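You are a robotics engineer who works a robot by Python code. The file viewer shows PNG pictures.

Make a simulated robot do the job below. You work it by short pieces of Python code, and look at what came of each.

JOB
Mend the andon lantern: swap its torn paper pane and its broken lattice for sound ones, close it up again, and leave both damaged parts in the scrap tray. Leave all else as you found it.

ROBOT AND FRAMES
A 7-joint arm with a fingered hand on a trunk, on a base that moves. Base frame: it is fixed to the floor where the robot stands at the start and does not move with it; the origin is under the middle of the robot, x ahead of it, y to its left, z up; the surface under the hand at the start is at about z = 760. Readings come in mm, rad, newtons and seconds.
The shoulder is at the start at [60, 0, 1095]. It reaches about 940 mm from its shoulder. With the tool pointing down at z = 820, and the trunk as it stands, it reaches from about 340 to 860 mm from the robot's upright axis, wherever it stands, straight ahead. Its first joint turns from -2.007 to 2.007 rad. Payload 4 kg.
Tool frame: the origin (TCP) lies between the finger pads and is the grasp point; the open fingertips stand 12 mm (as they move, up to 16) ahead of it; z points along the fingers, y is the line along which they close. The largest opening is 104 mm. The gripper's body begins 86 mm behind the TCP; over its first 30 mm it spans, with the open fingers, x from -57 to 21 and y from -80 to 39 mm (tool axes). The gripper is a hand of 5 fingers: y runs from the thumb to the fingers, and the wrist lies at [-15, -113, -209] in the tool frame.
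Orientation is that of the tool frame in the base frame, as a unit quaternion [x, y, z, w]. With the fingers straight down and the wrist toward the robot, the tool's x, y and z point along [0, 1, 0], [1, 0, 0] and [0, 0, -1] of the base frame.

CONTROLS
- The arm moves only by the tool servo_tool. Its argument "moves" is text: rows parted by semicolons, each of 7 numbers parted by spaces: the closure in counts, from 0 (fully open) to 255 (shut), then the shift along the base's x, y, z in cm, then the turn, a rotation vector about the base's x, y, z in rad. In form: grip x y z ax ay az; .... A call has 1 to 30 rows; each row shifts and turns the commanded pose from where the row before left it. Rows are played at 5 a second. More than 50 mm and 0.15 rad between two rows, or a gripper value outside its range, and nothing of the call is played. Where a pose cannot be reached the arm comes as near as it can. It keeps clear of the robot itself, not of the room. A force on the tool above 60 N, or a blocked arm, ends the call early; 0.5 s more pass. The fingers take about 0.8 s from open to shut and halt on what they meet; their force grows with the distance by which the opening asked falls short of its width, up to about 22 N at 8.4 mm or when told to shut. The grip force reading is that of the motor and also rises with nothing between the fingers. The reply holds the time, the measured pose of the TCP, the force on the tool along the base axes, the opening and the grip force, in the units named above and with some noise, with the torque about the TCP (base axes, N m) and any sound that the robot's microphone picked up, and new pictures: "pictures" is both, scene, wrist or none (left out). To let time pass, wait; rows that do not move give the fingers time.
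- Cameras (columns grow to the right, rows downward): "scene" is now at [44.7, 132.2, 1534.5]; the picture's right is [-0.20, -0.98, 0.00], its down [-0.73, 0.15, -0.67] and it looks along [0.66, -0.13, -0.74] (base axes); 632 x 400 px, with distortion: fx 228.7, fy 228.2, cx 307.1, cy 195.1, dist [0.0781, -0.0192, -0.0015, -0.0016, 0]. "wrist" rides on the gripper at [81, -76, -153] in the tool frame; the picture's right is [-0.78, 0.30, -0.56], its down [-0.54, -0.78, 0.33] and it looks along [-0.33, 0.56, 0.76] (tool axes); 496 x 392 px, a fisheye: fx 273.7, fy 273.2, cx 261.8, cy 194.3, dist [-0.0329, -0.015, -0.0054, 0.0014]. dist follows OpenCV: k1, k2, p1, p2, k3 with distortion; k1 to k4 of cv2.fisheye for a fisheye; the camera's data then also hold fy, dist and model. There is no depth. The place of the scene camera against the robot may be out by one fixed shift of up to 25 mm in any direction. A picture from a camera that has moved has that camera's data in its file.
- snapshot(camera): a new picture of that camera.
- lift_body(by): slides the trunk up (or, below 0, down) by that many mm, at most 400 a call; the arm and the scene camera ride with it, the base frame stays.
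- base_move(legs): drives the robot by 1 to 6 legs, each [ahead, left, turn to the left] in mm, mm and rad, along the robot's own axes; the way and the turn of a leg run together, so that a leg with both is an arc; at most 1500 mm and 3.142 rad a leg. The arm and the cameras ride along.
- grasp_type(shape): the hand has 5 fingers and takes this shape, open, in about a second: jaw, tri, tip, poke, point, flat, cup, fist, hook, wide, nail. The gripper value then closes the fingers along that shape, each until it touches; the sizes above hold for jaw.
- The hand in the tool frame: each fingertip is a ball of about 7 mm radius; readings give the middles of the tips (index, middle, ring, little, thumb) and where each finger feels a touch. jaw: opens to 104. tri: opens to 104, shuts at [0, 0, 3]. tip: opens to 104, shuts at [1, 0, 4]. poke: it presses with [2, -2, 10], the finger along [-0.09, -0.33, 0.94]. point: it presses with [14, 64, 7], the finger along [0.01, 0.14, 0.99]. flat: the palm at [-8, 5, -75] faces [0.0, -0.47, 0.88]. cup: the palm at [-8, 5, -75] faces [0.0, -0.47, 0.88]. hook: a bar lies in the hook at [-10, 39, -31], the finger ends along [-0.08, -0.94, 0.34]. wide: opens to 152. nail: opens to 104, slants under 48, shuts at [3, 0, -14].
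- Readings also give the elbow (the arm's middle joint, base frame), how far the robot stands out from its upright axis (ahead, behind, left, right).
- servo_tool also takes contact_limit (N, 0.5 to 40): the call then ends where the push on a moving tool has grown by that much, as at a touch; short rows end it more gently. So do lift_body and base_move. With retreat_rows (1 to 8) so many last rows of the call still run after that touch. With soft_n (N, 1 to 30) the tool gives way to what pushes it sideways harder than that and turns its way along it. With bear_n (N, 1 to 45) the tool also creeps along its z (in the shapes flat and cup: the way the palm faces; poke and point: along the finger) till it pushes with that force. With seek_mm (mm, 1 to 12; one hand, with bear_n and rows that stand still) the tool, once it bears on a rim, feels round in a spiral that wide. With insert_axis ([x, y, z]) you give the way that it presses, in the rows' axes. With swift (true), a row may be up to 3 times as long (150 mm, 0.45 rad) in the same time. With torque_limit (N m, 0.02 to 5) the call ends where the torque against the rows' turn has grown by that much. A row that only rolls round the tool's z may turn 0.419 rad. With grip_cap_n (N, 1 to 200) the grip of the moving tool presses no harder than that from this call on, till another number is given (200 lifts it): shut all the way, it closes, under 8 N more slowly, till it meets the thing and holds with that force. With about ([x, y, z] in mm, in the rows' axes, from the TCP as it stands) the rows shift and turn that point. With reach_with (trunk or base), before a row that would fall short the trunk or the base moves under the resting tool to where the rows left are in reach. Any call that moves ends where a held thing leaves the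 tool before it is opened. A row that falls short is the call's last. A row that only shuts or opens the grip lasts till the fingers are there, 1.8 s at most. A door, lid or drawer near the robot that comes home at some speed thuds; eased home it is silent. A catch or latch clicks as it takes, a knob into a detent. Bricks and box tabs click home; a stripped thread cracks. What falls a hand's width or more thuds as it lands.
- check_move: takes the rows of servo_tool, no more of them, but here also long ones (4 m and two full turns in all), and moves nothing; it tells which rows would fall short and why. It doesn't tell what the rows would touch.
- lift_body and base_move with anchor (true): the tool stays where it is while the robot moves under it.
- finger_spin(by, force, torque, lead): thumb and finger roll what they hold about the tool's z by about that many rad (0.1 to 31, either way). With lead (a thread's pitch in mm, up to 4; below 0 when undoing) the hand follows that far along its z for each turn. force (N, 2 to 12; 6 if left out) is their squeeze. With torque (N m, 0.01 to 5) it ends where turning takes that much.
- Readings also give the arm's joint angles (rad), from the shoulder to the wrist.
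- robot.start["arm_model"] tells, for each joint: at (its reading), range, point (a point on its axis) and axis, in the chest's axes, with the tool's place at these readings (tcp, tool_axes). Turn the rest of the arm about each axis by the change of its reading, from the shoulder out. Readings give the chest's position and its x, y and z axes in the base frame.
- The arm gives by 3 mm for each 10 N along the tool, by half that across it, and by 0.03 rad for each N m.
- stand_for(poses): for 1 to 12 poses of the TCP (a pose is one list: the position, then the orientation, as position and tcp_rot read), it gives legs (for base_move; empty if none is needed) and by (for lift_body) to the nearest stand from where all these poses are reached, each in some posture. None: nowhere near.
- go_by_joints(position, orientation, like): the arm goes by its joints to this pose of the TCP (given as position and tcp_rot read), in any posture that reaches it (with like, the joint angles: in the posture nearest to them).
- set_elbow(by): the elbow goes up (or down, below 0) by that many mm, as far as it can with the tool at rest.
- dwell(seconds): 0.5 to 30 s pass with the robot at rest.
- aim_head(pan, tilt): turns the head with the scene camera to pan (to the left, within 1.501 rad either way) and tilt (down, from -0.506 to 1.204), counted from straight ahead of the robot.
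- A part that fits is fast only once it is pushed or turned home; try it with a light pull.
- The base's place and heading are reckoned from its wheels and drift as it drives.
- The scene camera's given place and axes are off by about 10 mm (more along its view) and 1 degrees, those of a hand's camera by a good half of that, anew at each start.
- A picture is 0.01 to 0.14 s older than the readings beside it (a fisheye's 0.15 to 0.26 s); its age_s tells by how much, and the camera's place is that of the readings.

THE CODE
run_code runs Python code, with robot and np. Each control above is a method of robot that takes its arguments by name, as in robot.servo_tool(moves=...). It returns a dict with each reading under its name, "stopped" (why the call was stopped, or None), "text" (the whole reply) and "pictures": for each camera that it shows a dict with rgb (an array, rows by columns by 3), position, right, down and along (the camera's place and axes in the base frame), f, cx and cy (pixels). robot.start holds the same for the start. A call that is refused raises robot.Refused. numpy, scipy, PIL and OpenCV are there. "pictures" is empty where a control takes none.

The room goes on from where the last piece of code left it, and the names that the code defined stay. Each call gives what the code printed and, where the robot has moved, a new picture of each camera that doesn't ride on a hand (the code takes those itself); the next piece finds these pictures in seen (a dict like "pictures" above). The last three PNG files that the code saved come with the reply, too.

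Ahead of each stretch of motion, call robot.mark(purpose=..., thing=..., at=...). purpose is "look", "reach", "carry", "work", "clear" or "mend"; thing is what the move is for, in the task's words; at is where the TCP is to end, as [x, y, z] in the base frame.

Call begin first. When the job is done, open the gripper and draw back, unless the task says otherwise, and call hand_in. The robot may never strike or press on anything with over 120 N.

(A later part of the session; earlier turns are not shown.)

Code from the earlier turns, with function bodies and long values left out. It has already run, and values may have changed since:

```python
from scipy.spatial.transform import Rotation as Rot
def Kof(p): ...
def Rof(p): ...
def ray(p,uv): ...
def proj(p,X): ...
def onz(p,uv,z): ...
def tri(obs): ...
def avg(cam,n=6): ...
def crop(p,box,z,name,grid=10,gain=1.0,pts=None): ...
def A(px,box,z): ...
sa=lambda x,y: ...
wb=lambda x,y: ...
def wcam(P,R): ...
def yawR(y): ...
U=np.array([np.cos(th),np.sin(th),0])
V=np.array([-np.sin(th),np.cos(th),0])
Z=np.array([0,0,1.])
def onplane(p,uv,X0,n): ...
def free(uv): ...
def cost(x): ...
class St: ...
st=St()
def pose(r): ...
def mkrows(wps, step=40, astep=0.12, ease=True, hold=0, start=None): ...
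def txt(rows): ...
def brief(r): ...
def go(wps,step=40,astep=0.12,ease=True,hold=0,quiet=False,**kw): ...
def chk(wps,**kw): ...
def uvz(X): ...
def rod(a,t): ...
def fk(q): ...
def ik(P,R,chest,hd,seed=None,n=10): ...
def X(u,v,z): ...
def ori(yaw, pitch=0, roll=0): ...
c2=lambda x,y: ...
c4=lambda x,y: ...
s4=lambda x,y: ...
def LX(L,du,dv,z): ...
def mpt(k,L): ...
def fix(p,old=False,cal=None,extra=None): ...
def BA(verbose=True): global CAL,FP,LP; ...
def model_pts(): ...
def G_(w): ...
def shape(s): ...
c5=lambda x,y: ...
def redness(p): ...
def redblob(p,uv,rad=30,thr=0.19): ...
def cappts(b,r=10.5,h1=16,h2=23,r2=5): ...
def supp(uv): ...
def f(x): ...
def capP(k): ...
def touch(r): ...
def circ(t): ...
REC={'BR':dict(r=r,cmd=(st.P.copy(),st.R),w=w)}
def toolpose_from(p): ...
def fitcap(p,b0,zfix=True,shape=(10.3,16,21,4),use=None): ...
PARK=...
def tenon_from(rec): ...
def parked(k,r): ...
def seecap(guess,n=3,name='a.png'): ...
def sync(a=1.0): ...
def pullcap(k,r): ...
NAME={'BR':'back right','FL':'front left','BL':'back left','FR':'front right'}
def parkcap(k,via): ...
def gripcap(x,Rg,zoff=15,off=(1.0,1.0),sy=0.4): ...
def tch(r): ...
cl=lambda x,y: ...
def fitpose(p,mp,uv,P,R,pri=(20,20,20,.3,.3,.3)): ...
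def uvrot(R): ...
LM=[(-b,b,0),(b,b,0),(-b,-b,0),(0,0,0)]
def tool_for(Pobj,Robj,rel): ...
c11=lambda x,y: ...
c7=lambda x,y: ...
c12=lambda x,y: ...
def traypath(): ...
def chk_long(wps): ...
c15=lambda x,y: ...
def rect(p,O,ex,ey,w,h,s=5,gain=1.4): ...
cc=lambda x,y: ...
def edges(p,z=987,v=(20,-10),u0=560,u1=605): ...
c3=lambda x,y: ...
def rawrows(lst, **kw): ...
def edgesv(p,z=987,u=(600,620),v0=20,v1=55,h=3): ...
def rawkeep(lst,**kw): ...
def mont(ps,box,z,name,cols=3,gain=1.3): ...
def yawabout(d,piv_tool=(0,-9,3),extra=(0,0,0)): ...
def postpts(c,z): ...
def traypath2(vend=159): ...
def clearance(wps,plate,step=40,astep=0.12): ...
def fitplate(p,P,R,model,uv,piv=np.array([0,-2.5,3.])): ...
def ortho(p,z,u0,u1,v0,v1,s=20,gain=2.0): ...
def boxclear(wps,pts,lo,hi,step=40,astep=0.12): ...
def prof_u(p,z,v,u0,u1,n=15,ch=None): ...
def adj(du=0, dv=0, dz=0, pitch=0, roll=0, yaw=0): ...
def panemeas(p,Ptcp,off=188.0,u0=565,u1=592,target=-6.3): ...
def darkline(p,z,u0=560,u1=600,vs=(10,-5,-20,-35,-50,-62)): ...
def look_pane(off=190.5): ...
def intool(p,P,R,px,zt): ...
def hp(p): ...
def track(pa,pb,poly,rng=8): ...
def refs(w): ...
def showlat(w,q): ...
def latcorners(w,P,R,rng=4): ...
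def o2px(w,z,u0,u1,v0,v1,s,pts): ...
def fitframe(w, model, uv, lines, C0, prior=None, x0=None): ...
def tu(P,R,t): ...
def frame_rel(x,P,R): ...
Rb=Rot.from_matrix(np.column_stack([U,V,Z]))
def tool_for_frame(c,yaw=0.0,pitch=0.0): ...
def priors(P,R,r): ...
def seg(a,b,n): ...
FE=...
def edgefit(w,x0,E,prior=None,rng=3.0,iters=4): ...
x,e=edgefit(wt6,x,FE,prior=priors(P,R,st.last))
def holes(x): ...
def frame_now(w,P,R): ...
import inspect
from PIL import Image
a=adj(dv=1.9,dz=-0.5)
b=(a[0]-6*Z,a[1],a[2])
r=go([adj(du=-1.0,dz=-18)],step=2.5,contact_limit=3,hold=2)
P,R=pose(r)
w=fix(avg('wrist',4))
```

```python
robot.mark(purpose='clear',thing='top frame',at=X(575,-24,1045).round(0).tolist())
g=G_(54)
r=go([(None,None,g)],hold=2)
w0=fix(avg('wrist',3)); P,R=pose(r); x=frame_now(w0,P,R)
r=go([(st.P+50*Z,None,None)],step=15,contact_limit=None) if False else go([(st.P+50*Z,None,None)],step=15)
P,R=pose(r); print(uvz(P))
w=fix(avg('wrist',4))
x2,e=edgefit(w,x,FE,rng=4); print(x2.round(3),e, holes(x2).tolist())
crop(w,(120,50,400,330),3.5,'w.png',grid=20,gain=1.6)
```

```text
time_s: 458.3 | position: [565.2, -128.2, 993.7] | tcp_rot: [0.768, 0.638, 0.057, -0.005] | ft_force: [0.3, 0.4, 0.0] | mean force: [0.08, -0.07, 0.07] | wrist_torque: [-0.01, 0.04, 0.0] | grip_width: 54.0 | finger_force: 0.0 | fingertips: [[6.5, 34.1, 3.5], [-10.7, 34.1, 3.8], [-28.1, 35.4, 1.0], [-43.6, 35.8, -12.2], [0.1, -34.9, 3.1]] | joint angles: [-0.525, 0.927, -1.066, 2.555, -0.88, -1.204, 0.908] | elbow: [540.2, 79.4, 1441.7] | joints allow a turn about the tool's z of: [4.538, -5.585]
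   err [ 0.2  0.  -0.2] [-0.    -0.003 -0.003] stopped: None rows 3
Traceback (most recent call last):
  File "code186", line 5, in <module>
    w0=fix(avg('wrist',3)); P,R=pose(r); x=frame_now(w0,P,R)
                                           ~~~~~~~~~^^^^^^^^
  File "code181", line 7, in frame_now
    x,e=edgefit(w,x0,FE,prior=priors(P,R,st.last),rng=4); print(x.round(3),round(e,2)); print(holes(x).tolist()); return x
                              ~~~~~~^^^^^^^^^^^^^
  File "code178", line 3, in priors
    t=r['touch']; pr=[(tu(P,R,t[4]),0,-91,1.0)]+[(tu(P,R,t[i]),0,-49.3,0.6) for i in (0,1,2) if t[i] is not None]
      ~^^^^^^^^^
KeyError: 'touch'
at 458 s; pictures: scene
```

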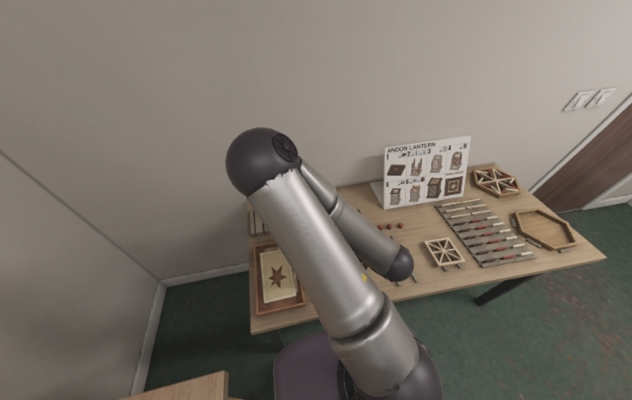

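```python
x2,e=edgefit(w0,x,FE,rng=4); print(x2.round(3),e, holes(x2).tolist())
crop(w0,(120,50,400,330),3.5,'w.png',grid=20,gain=1.6)
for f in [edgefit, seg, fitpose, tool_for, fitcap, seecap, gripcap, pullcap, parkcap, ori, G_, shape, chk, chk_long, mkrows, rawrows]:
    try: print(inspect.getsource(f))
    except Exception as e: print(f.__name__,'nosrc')
print(REC, PARK, NAME, LM)
print(FE)
```

```text
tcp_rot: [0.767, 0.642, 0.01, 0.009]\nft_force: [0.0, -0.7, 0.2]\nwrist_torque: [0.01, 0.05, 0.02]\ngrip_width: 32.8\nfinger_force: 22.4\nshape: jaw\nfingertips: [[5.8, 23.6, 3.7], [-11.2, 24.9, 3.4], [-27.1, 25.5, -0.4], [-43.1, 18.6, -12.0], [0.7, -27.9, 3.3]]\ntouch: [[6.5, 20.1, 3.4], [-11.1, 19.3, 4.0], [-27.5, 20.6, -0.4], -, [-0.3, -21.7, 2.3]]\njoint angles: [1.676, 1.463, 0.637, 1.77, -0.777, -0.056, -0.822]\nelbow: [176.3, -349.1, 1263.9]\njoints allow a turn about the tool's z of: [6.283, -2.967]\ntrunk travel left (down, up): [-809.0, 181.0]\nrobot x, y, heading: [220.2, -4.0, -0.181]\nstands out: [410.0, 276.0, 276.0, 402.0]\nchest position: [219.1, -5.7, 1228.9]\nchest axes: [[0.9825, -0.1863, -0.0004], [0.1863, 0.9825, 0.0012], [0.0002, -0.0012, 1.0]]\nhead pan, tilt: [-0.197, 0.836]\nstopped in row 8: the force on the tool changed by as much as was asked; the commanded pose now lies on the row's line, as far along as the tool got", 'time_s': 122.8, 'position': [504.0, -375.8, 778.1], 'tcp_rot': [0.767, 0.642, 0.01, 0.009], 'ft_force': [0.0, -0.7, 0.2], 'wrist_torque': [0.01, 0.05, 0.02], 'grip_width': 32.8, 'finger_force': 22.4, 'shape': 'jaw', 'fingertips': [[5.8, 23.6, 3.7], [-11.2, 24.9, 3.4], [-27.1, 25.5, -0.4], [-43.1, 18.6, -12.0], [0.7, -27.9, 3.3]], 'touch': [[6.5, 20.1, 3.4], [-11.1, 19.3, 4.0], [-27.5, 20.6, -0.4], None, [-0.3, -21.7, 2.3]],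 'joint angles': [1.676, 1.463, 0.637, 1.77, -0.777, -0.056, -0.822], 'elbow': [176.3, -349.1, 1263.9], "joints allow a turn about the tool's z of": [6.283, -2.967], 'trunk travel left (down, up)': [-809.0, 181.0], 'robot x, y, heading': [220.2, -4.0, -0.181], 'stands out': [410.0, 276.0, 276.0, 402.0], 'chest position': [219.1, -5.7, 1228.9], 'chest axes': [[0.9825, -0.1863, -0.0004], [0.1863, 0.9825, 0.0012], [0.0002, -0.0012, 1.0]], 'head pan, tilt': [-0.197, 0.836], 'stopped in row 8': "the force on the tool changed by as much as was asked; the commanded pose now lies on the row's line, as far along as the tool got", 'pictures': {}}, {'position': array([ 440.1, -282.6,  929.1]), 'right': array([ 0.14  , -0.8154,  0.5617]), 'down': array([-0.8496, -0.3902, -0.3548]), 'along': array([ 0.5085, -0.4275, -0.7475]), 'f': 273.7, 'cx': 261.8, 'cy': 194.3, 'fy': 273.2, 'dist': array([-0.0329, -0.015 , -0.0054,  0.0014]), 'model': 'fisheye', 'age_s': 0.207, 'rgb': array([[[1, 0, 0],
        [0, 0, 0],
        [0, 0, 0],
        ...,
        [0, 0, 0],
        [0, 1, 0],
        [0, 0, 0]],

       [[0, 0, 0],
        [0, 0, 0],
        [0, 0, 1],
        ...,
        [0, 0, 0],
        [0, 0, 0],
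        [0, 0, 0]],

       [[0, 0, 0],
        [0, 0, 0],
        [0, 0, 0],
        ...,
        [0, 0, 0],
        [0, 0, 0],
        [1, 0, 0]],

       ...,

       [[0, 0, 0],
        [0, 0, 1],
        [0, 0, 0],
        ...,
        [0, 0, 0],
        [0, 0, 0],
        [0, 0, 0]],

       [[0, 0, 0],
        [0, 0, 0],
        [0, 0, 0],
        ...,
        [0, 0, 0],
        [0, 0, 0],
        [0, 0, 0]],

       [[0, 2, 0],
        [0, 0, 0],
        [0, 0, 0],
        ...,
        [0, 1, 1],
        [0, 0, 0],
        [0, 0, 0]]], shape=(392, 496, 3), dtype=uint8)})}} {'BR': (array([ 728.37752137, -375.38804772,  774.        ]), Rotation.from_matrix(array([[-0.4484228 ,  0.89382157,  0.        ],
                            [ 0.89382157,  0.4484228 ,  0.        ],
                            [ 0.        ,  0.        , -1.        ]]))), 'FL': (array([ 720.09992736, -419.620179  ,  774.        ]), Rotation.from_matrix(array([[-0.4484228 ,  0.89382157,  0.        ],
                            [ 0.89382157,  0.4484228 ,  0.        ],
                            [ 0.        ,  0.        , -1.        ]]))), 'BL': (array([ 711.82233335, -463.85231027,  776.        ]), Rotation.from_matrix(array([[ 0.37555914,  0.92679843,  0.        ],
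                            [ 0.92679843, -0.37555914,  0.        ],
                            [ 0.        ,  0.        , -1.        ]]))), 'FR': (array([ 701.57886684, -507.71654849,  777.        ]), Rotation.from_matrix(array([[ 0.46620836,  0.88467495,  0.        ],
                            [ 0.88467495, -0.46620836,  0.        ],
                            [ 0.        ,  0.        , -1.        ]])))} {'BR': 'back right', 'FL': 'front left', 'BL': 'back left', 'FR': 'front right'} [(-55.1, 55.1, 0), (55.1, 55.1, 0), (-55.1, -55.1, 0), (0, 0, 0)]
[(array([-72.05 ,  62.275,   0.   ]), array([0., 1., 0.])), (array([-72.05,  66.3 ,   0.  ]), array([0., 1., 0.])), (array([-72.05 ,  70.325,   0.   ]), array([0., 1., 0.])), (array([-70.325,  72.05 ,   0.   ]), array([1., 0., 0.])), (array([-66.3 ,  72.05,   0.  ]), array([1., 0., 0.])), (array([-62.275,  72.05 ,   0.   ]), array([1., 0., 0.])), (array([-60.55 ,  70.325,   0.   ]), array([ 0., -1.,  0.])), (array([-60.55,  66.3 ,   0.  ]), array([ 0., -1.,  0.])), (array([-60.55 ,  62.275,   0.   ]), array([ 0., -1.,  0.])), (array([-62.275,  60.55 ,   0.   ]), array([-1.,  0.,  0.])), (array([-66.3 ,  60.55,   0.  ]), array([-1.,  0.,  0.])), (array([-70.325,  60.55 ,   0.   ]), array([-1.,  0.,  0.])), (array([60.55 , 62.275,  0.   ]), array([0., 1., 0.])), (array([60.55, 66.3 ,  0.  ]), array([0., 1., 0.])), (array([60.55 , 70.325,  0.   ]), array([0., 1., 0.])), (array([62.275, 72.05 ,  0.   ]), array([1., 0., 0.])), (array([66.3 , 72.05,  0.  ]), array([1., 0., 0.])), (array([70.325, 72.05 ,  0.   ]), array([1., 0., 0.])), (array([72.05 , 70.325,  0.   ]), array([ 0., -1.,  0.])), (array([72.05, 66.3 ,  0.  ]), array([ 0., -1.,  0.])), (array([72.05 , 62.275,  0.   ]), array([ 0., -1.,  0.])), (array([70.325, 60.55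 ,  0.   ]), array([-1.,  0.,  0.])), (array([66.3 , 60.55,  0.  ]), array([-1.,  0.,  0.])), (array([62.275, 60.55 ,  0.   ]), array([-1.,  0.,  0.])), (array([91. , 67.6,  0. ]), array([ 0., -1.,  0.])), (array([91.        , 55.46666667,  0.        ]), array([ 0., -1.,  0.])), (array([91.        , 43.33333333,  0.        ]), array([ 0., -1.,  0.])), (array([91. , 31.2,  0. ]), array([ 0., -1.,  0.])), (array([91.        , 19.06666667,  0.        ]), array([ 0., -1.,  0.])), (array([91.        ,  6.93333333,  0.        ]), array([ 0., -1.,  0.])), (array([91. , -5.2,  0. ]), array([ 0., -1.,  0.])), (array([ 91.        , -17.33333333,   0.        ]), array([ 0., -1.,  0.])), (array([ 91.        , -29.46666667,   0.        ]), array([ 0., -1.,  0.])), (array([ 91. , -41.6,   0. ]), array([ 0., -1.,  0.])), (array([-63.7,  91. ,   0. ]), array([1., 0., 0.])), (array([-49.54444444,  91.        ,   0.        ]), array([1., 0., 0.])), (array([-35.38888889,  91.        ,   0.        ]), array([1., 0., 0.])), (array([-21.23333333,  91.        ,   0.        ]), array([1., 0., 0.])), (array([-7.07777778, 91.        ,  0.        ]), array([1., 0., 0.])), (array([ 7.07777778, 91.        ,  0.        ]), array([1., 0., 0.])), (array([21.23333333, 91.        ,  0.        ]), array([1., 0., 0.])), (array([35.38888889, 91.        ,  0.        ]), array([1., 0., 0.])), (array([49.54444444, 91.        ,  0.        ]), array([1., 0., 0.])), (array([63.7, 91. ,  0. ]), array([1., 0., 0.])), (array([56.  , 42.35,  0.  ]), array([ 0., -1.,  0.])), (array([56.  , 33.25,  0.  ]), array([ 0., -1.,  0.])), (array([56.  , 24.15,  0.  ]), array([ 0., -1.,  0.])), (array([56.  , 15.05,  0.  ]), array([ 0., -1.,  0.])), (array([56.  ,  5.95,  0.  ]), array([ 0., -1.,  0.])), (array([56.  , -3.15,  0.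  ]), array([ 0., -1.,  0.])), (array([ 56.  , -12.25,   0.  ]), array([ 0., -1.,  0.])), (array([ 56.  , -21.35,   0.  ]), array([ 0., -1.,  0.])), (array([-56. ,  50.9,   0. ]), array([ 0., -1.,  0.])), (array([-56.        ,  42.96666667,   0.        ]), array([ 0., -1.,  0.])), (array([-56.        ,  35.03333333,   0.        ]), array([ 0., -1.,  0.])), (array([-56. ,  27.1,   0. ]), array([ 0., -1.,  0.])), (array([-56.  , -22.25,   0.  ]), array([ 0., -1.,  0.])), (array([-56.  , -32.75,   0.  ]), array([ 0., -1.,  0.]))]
at 458 s; pictures: w.png
```

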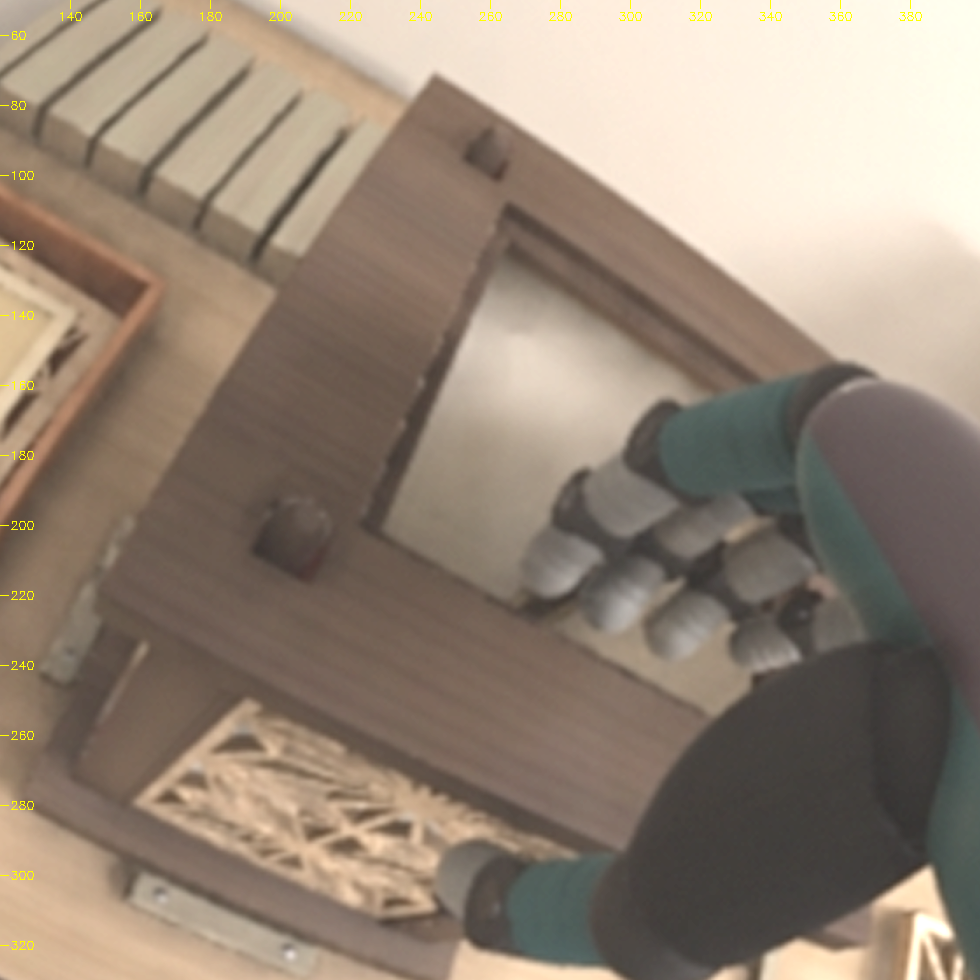

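```python
print(x2.round(3),e, holes(x2).tolist())
print(REC.keys())
for k,v in REC.items():
    print(k, type(v), (list(v.keys()) if isinstance(v,dict) else len(v)))
```

```text
[ 6.440250e+02 -2.985100e+01  1.005208e+03 -2.000000e-03  4.400000e-02
  8.000000e-03] 0.26110801455154237 [[576.8, 35.9, 998.0], [709.3, 36.9, 992.2], [577.9, -96.7, 998.3], [710.3, -95.7, 992.4]]
dict_keys(['BR', 'FL', 'BL', 'FR', 'lat', 'frame'])
BR <class 'dict'> ['r', 'cmd', 'w', 'park', 'parkR']
FL <class 'dict'> ['r', 'w', 'w2', 'r2', 'park', 'parkR']
BL <class 'dict'> ['r', 'w', 'w2', 'r2', 'park', 'parkR']
FR <class 'dict'> ['r', 'w', 'w2', 'r2', 'park', 'parkR']
lat <class 'dict'> ['r', 'w', 'cmd', 'park']
frame <class 'dict'> ['r', 'w', 'cmd', 'down']
at 458 s; pictures: none, as the robot has not moved
```

```python
wo=REC['frame']['w']; wo=fix(wo)
print(REC['frame']['r']['position'],REC['frame']['r']['tcp_rot'], st.last['position'], st.last['tcp_rot'])
xo,e=edgefit(wo,np.array([646.3,-30.6,1000,0,0,0.005]),FE,rng=4); print(xo.round(3),e,holes(xo).tolist())
w0=fix(avg('wrist',8))
xn,e=edgefit(w0,np.array([646.3,-30.6,1000,0,0,0.005]),FE,rng=4); print(xn.round(3),e,holes(xn).tolist())
crop(wo,(120,50,400,330),3.5,'a.png',grid=20,gain=1.6)
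crop(w0,(120,50,400,330),3.5,'b.png',grid=20,gain=1.6)
```

```text
[558.8, -131.9, 994.2] [0.767, 0.642, 0.002, -0.001] [565.2, -128.2, 993.7] [0.768, 0.638, 0.057, -0.005]
[ 6.388800e+02 -2.933400e+01  1.006624e+03 -1.100000e-02  5.000000e-02
 -8.000000e-03] 0.4393164461173094 [[572.7, 37.4, 999.1], [705.1, 36.3, 992.6], [571.6, -95.2, 1000.7], [704.1, -96.3, 994.1]]
[ 6.442210e+02 -2.987000e+01  1.005012e+03 -3.000000e-03  4.300000e-02
  8.000000e-03] 0.2622484807571053 [[577.0, 35.9, 997.7], [709.5, 36.9, 992.0], [578.1, -96.7, 998.1], [710.5, -95.7, 992.3]]
at 458 s; pictures: a.png, b.png
```

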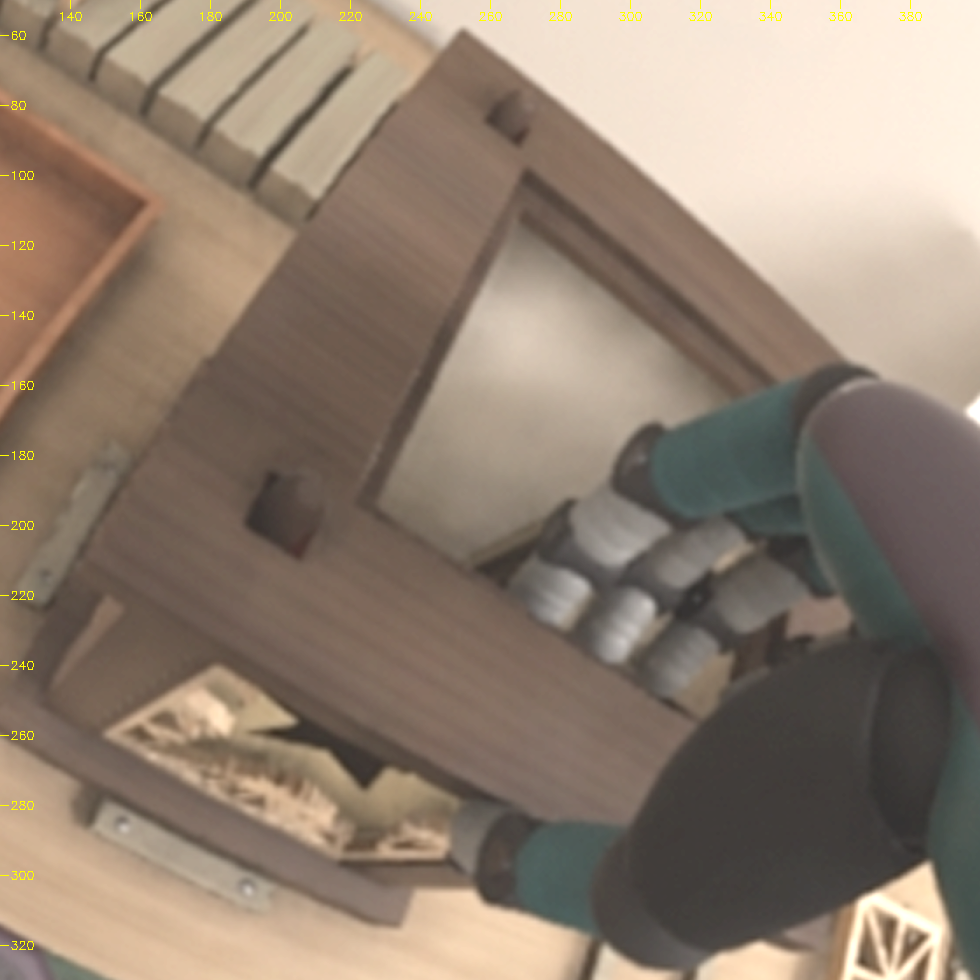

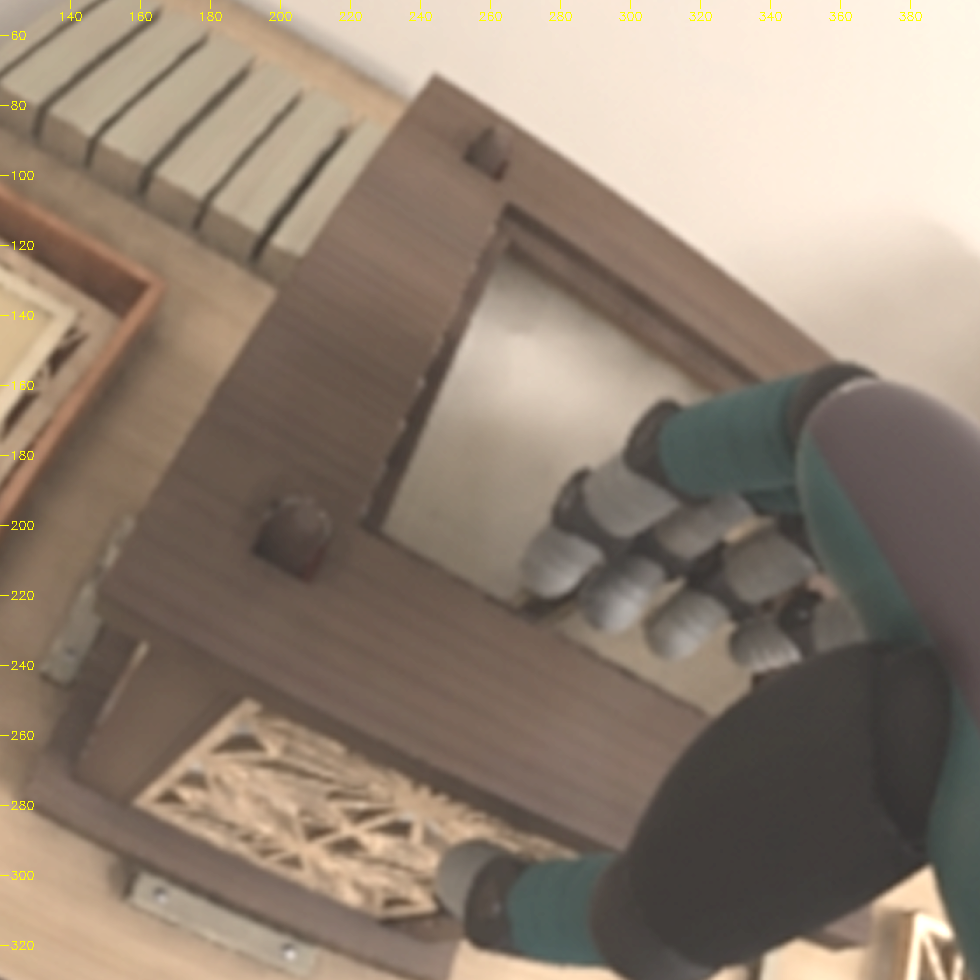

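```python
L=REC['lat']
print(L['r']['text'])
print(type(L['park']), [type(a) for a in L['park']] if isinstance(L['park'],(tuple,list)) else L['park'].keys() if isinstance(L['park'],dict) else L['park'])
crop(fix(L['w']),(130,80,410,360),3.5,'a.png',grid=20,gain=1.3)
s=fix(avg('scene',8))
Image.fromarray(ortho(s,785,540,710,-560,-390,s=5,gain=1.0)).save('b.png')
for k in ['BR','FL','BL','FR']:
    print(k, uvz(np.array(REC[k]['r']['position'])), REC[k]['r']['touch'], REC[k]['r']['grip_width'], 'park', type(REC[k]['park']))
```

```text
time_s: 91.8
position: [630.6, -149.0, 1007.2]
tcp_rot: [0.627, 0.779, 0.0, 0.003]
ft_force: [1.0, 1.0, 2.7]
mean force: [0.03, 0.43, 0.38]
wrist_torque: [0.02, -0.01, 0.03]
grip_width: 11.4
finger_force: 0.0
shape: tip
fingertips: [[0.0, 18.1, 6.1], [-9.8, -4.1, -47.0], [-24.5, -6.7, -54.7], [-35.9, -8.4, -61.2], [-0.4, -23.4, 4.1]]
touch: [[-0.2, 17.9, 4.9], -, -, -, [-0.3, -20.5, 4.4]]
joint angles: [1.201, 0.684, 0.874, 2.262, -0.668, -0.017, -0.297]
elbow: [319.4, -231.8, 1500.1]
joints allow a turn about the tool's z of: [1.047, -3.491]
trunk travel left (down, up): [-809.0, 181.0]
robot x, y, heading: [220.1, -4.0, -0.181]
stands out: [480.0, 276.0, 276.0, 284.0]
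chest position: [220.3, -4.9, 1228.7]
chest axes: [[0.9825, -0.1863, -0.0008], [0.1863, 0.9825, 0.0001], [0.0007, -0.0002, 1.0]]
head pan, tilt: [-0.197, 0.836]
<class 'tuple'> [<class 'numpy.ndarray'>, <class 'scipy.spatial.transform._rotation.Rotation'>, <class 'numpy.ndarray'>]
BR [[ 714.6  -98.2 1012.1]] [[7.3, 13.4, 3.6], [-4.8, 7.6, 3.4], None, None, [1.2, -7.8, 1.8]] 11.4 park <class 'numpy.ndarray'>
FL [[ 576.4   34.2 1012.8]] [[5.3, 12.3, 4.3], [-6.9, 11.7, 3.3], None, None, [0.1, -6.6, 1.9]] 13.9 park <class 'numpy.ndarray'>
BL [[ 709.1   36.9 1014.5]] [[8.5, 10.7, 2.9], [-6.6, 8.4, 3.2], None, None, [1.0, -9.5, 1.9]] 14.4 park <class 'numpy.ndarray'>
FR [[ 578.9  -95.7 1015.6]] [[6.5, 9.9, 2.9], [-8.7, 9.2, 4.1], None, None, [0.4, -10.1, 2.8]] 14.9 park <class 'numpy.ndarray'>
at 458 s; pictures: a.png, b.png
```

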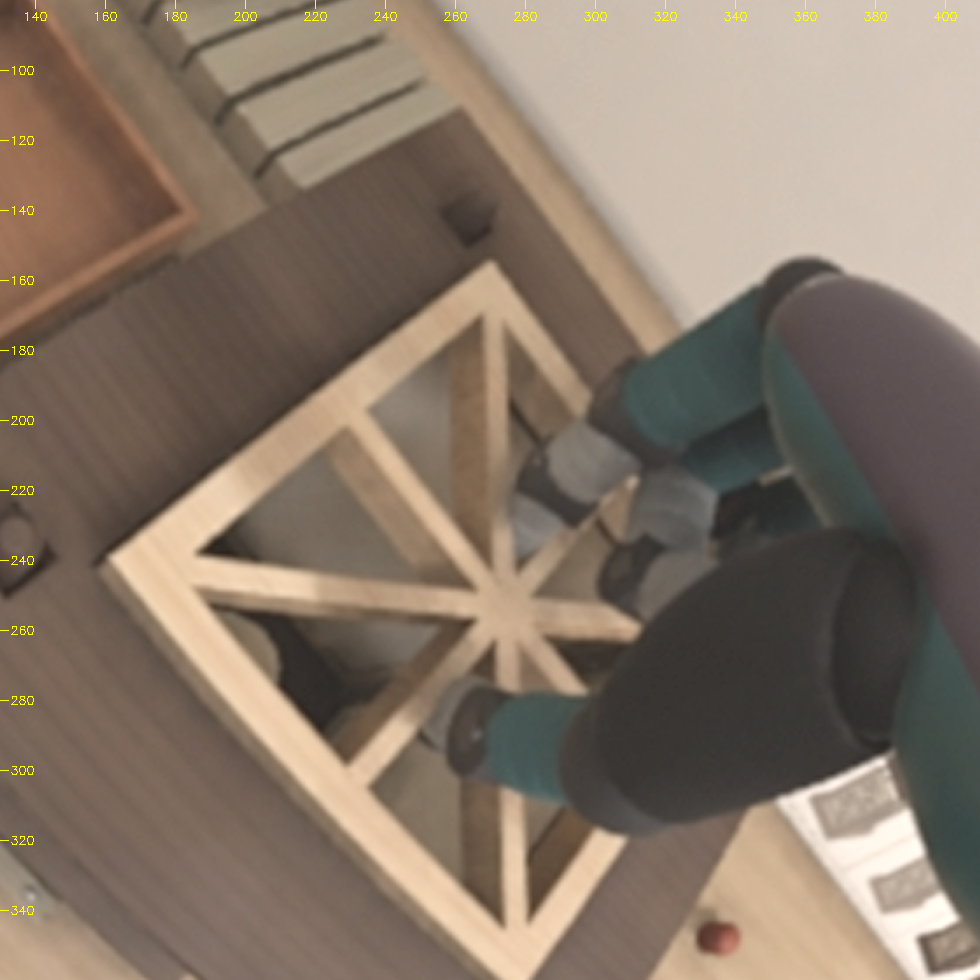

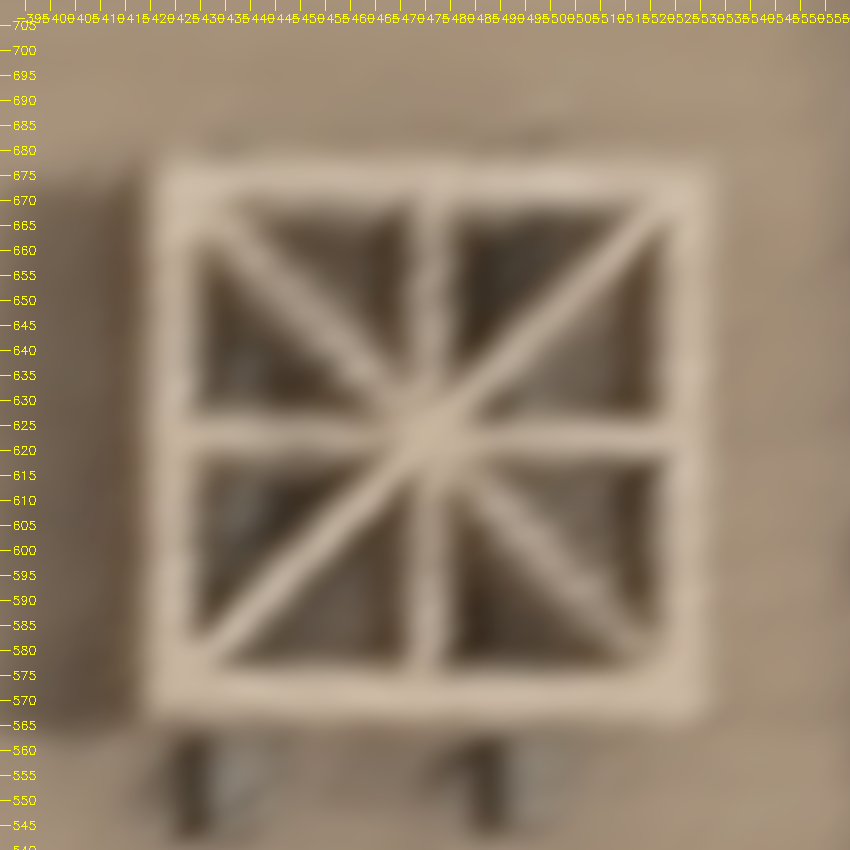

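```python
wl=fix(REC['lat']['w'])
Image.fromarray(ortho(wl,1009.3,575,715,-100,40,s=6,gain=1.2)).save('a.png')
R0=ori(0)
P1=st.P+52*Z
wps=[(P1,None,None),(X(600,-230,1040),R0,None),(X(623.6,-476,865),R0,None)]
chk(wps)
print(uvz(st.P))
```

```text
17 every row is in reach
fingertips at the last pose, as now bent (base frame): [[559.0, -584.0, 860.0], [556.0, -600.0, 860.0], [554.0, -617.0, 863.0], [552.0, -632.0, 876.0], [490.0, -577.0, 861.0]]
[[578.9 -22.1 993.9]]
at 458 s; pictures: scene, a.png
```

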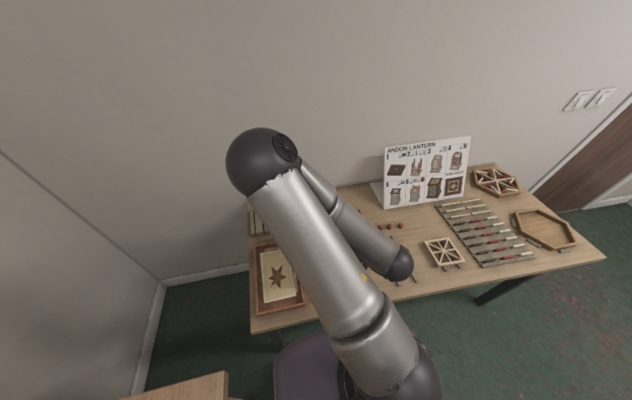

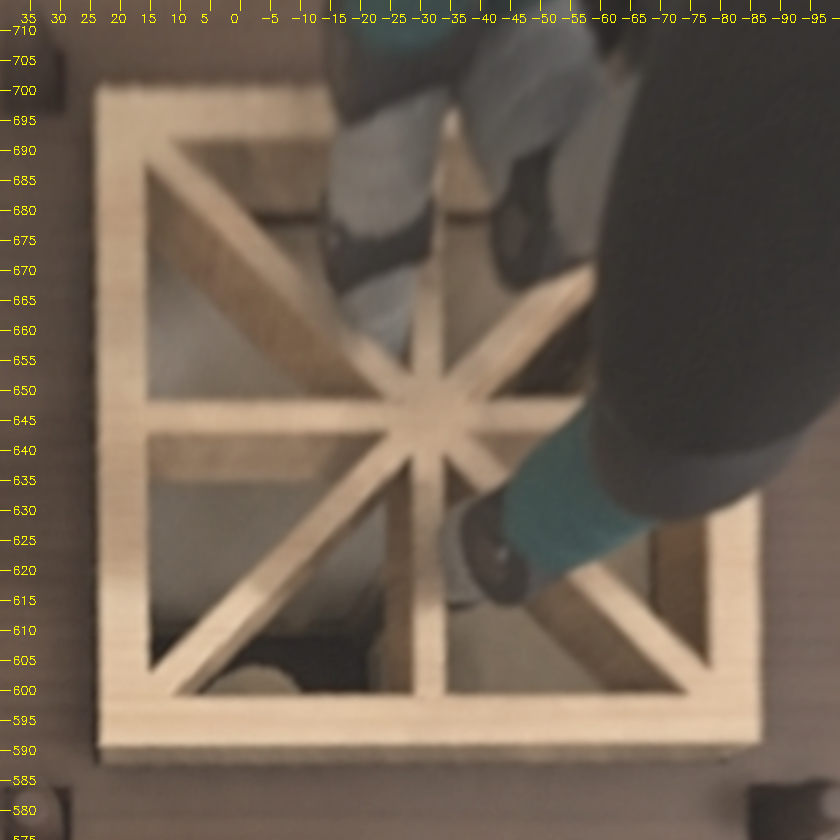

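```python
a_,b_,h_=55.1,46.7,2.5
LE=[]
LE+=seg((-a_,a_,0),(a_,a_,0),8)+seg((-a_,a_,0),(-a_,5,0),4)+seg((a_,a_,0),(a_,15,0),3)
LE+=seg((-38,b_,0),(-5,b_,0),3)+seg((5,b_,0),(38,b_,0),3)+seg((-b_,38,0),(-b_,5,0),3)+seg((b_,38,0),(b_,15,0),2)
LE+=seg((h_,12,0),(h_,45,0),3)+seg((-h_,12,0),(-h_,45,0),3)
d_=h_*2**.5
LE+=seg((-12-d_,12,0),(-42-d_,42,0),3)+seg((-12,12+d_,0),(-42,42+d_,0),3)+seg((12+d_,12,0),(42+d_,42,0),3)+seg((12,12+d_,0),(42,42+d_,0),3)
LE2=seg((-a_,-25,0),(-a_,-55,0),3)+seg((-b_,-20,0),(-b_,-40,0),2)+seg((-50,-a_,0),(-25,-a_,0),3)
def fitflat(w,x0,E,rng=4,zw=5.0):
    # fit with height and tilt tied to the guess
    x0=np.array(x0,float); Rm=Rot.from_rotvec(x0[3:]); 
    pr=[(x0[:3]+Rm.apply(p),2,0,zw) for p in ([-50,50,0],[50,50,0],[0,-50,0])]
    return edgefit(w,x0,E,prior=pr,rng=rng)
print(fitflat(wl,[646,-31,1009.3,0,0,0],LE+LE2))
robot.mark(purpose='clear',thing='top frame',at=P1.round(0).tolist())
r=go([(P1,None,None)],step=26,ease=False,quiet=True)
robot.mark(purpose='reach',thing='top lattice',at=X(623.6,-476,783).round(0).tolist())
r=go([(X(600,-230,1040),R0,G_(80)),(X(623.6,-476,850),R0,0)])
shape('wide')
w=fix(avg('wrist',4))
x,e=fitflat(w,[623.6,-477,785,0,0,-0.02],LE+LE2); print(x.round(3),e)
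Image.fromarray(ortho(w,785,540,710,-560,-390,s=5,gain=1.2)).save('a.png')
```

```text
(array([ 6.45979783e+02, -3.11494991e+01,  1.00929817e+03, -2.16259524e-04,
        6.17719846e-04,  7.04535325e-03]), np.float64(0.2231306588376044))
   err [-1.1 -2.   0.3] [-0.    -0.003 -0.003] stopped: None rows 2
time_s: 463.7 | position: [524.9, -586.7, 845.8] | tcp_rot: [0.769, 0.639, 0.002, 0.001] | ft_force: [-1.0, -0.2, -0.2] | wrist_torque: [-0.01, 0.01, -0.03] | grip_width: 95.2 | finger_force: 0.0 | fingertips: [[5.7, 57.2, 3.0], [-11.4, 57.3, 4.3], [-27.5, 59.7, 0.5], [-43.8, 57.5, -19.5], [-0.1, -59.2, 1.2]] | joint angles: [0.723, 1.56, -0.932, 1.052, -1.234, -1.21, 1.152] | elbow: [493.7, -291.1, 1233.6] | joints allow a turn about the tool's z of: [1.222, -0.873]
   err [-0.5 -4.1 -4.2] [ 0.001 -0.004  0.001] stopped: None rows 15
time_s: 464.7 | position: [525.0, -586.8, 845.8] | tcp_rot: [0.769, 0.639, 0.002, 0.001] | ft_force: [0.5, -0.4, 0.1] | wrist_torque: [0.01, 0.0, 0.01] | grip_width: 149.0 | finger_force: 0.0 | fingertips: [[5.6, 82.4, -12.6], [-10.4, 81.1, -11.1], [-27.5, 78.6, -12.8], [-45.5, 75.5, -34.2], [-0.5, -82.4, -14.0]] | joint angles: [0.723, 1.56, -0.932, 1.052, -1.234, -1.21, 1.152] | elbow: [493.7, -291.1, 1233.6]
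[ 6.24811e+02 -4.76666e+02  7.85028e+02 -0.00000e+00 -1.00000e-03
 -1.70000e-02] 0.39169182630963706
at 465 s; pictures: scene, a.png
```

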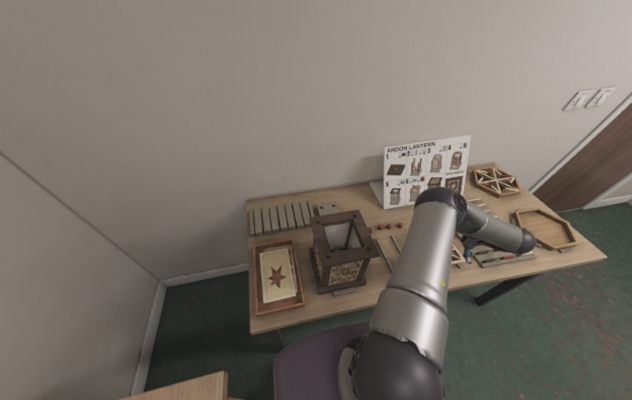

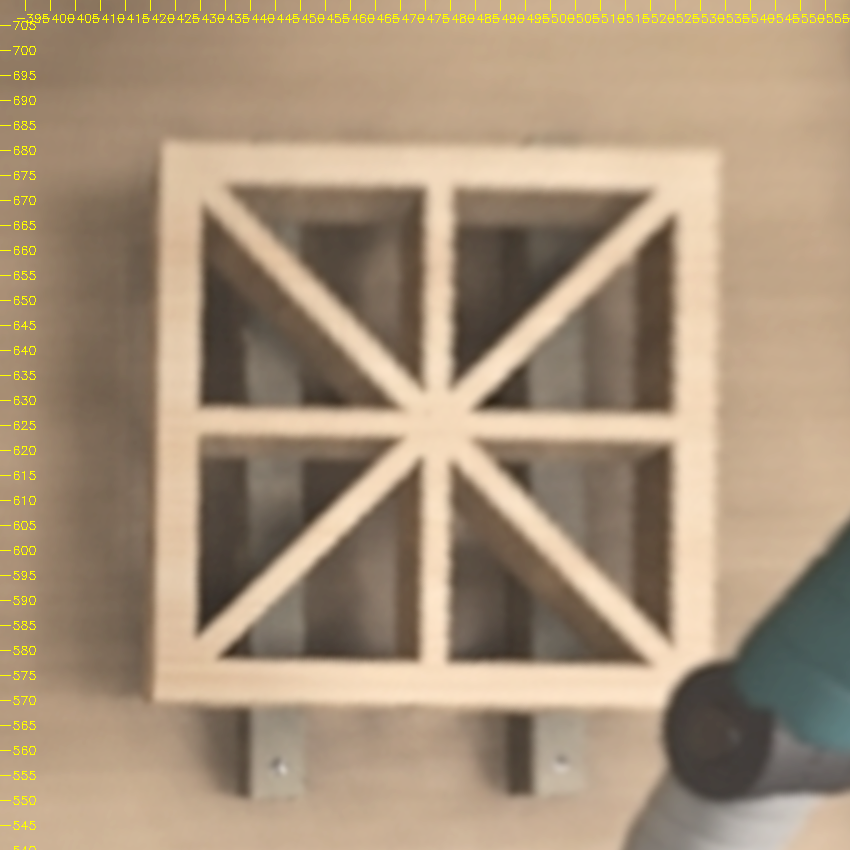

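```python
xl=x.copy()
Rg=ori(-0.017); Pg=X(624.8,-474,784)
sync(0.7)
gw=lambda w_:int(round(255*(1-w_/152.)))
r=go([(Pg+18*Z,Rg,gw(130)),(Pg,Rg,gw(126))],step=20,contact_limit=4)
print(uvz(pose(r)[0]))
w=fix(avg('wrist',3))
x,e=fitflat(w,xl,LE); print(x.round(3),e)
crop(w,(130,80,410,360),3.5,'a.png',grid=20,gain=1.3)
```

```text
time_s: 467.7 | position: [528.7, -579.4, 784.9] | tcp_rot: [0.774, 0.634, -0.002, -0.001] | ft_force: [0.2, -1.2, -0.3] | wrist_torque: [0.0, -0.03, -0.01] | grip_width: 126.8 | finger_force: 0.1 | fingertips: [[6.6, 69.1, -3.6], [-10.6, 70.1, -2.4], [-27.4, 70.6, -5.5], [-42.6, 67.0, -27.1], [0.0, -69.7, -4.4]] | joint angles: [0.74, 1.667, -0.881, 0.983, -1.182, -1.122, 1.121] | elbow: [491.0, -292.8, 1200.2] | joints allow a turn about the tool's z of: [2.793, -0.698]
   err [1.8 1.4 0.9] [-0.001  0.004  0.004] stopped: None rows 5
[[ 626.3 -472.3  784.9]]
[ 6.26856e+02 -4.77139e+02  7.85151e+02  2.00000e-03 -5.00000e-03
 -1.20000e-02] 0.4733256144525819
at 468 s; pictures: scene, a.png
```

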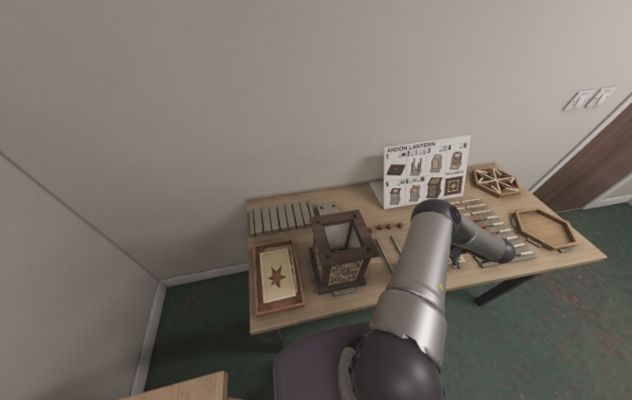

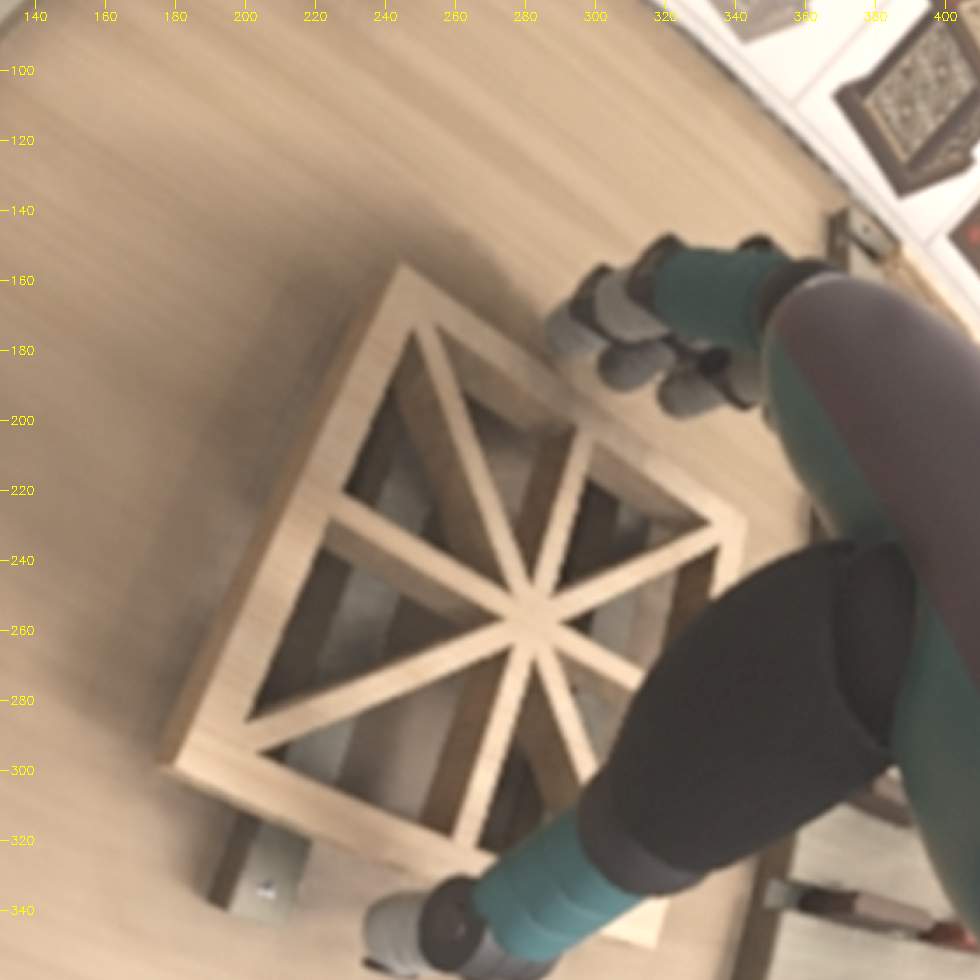

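```python
a=adj(dv=-1,dz=-4.2)
r=go([(a[0],a[1],gw(118))],contact_limit=3,quiet=True)
r=go([(None,None,255)],hold=3,grip_cap_n=8)
P,R=pose(r); print(uvz(P))
w=fix(avg('wrist',3))
x,e=fitflat(w,x,LE); print(x.round(3),e)
xf,e=edgefit(w,x,LE); print('free',xf.round(3),e)
crop(w,(130,80,410,360),3.5,'a.png',grid=20,gain=1.3)
```

```text
err [0.8 1.4 0.1] [-0.001  0.004  0.004] stopped: None rows 1
time_s: 470.1 | position: [528.1, -579.6, 781.8] | tcp_rot: [0.774, 0.634, -0.002, -0.002] | ft_force: [-0.3, 0.4, 3.3] | mean force: [-0.11, 0.12, 1.33] | wrist_torque: [0.09, 0.12, -0.01] | grip_width: 105.4 | finger_force: 8.2 | fingertips: [[6.2, 61.7, 1.5], [-10.9, 60.9, 2.6], [-27.0, 61.9, -1.1], [-42.6, 55.9, -17.4], [0.1, -63.7, -0.1]] | touch: [[6.3, 54.8, -5.2], [-11.0, 54.7, 2.8], [-27.4, 54.6, -2.6], -, [-0.4, -56.5, -4.4]] | joint angles: [0.745, 1.676, -0.883, 0.967, -1.185, -1.117, 1.129] | elbow: [487.0, -293.1, 1195.3] | joints allow a turn about the tool's z of: [2.793, -0.698]
   err [1.3 2.2 2. ] [0.001 0.006 0.004] stopped: None rows 4
[[ 625.7 -472.6  781.8]]
[ 6.25182e+02 -4.78528e+02  7.85193e+02  2.00000e-03 -7.00000e-03
 -1.30000e-02] 0.37903934636963693
free [ 6.24141e+02 -4.77508e+02  7.87758e+02  1.00000e-02  8.00000e-03
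 -1.60000e-02] 0.16976767073919108
at 470 s; pictures: scene, a.png
```

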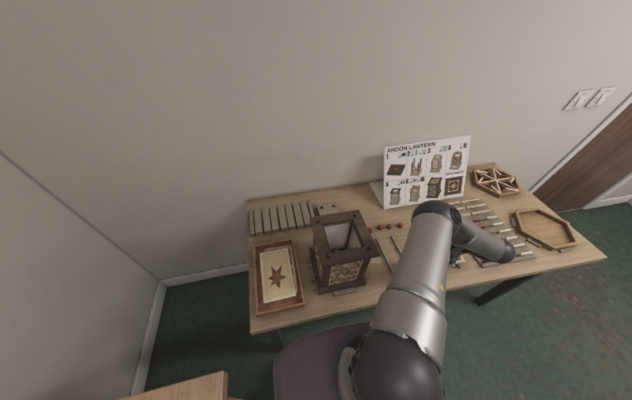

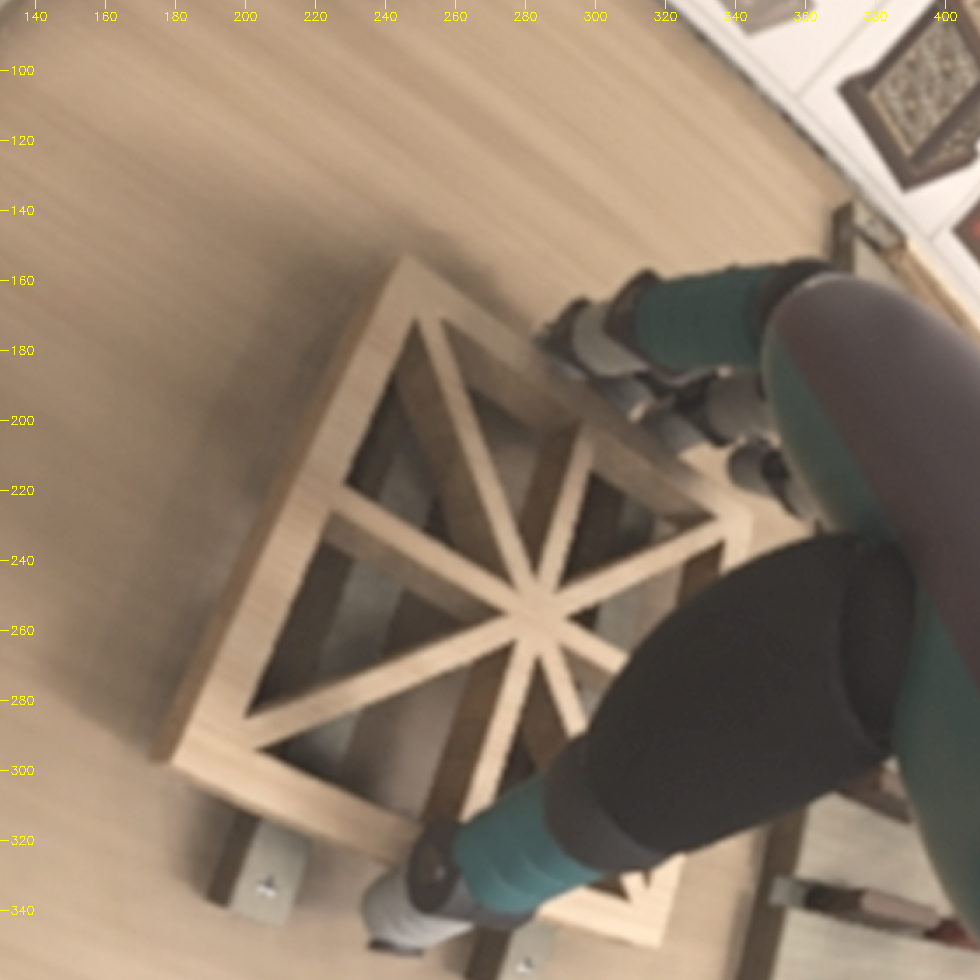

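```python
relL0=frame_rel(xf,P,R)
robot.mark(purpose='carry',thing='top lattice into the top frame',at=X(647,-26,1005).round(0).tolist())
r=go([(st.P+22*Z,None,255)],step=11,hold=1)
P,R=pose(r); print(uvz(P))
w=fix(avg('wrist',3))
def lat_now(w,P,R,rel):
    c=P+R.apply(rel[0]); x0=np.r_[c@U,c@V,c[2],(Rb.inv()*R*rel[1]).as_rotvec()]
    x,e=edgefit(w,x0,LE,rng=4); return x,e,frame_rel(x,P,R)
x,e,relL=lat_now(w,P,R,relL0); print(x.round(3),e,relL0[0].round(1),relL[0].round(1),(relL[1]*relL0[1].inv()).as_rotvec().round(3))
crop(w,(130,80,410,360),3.5,'a.png',grid=20,gain=1.3)
```

```text
time_s: 471.5 | position: [526.7, -577.4, 801.0] | tcp_rot: [0.774, 0.633, -0.001, -0.001] | ft_force: [0.3, 0.3, -0.7] | wrist_torque: [-0.01, 0.04, 0.01] | grip_width: 86.0 | finger_force: 0.0 | fingertips: [[5.9, 47.5, 6.1], [-10.8, 46.9, 4.2], [-26.5, 52.2, 0.2], [-42.2, 47.2, -15.2], [0.3, -48.2, 3.0]] | joint angles: [0.73, 1.63, -0.89, 1.025, -1.194, -1.145, 1.119] | elbow: [491.0, -292.1, 1211.0] | joints allow a turn about the tool's z of: [2.967, -0.873] | stopped in row 4: the held thing left the tool; the commanded pose is now the measured one
   err [-0.1  4.4 -0.8] [0.    0.003 0.002] stopped: stopped in row 4: the held thing left the tool; the commanded pose is now the measured one rows 4
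[[ 623.9 -470.7  801. ]]
[ 6.24775e+02 -4.79905e+02  8.04244e+02 -1.70000e-02  8.00000e-03
  5.00000e-03] 0.5363160410096307 [-5.  -1.5 -5.9] [-9.2  1.  -3.2] [ 0.002 -0.027 -0.022]
at 472 s; pictures: scene, a.png
```

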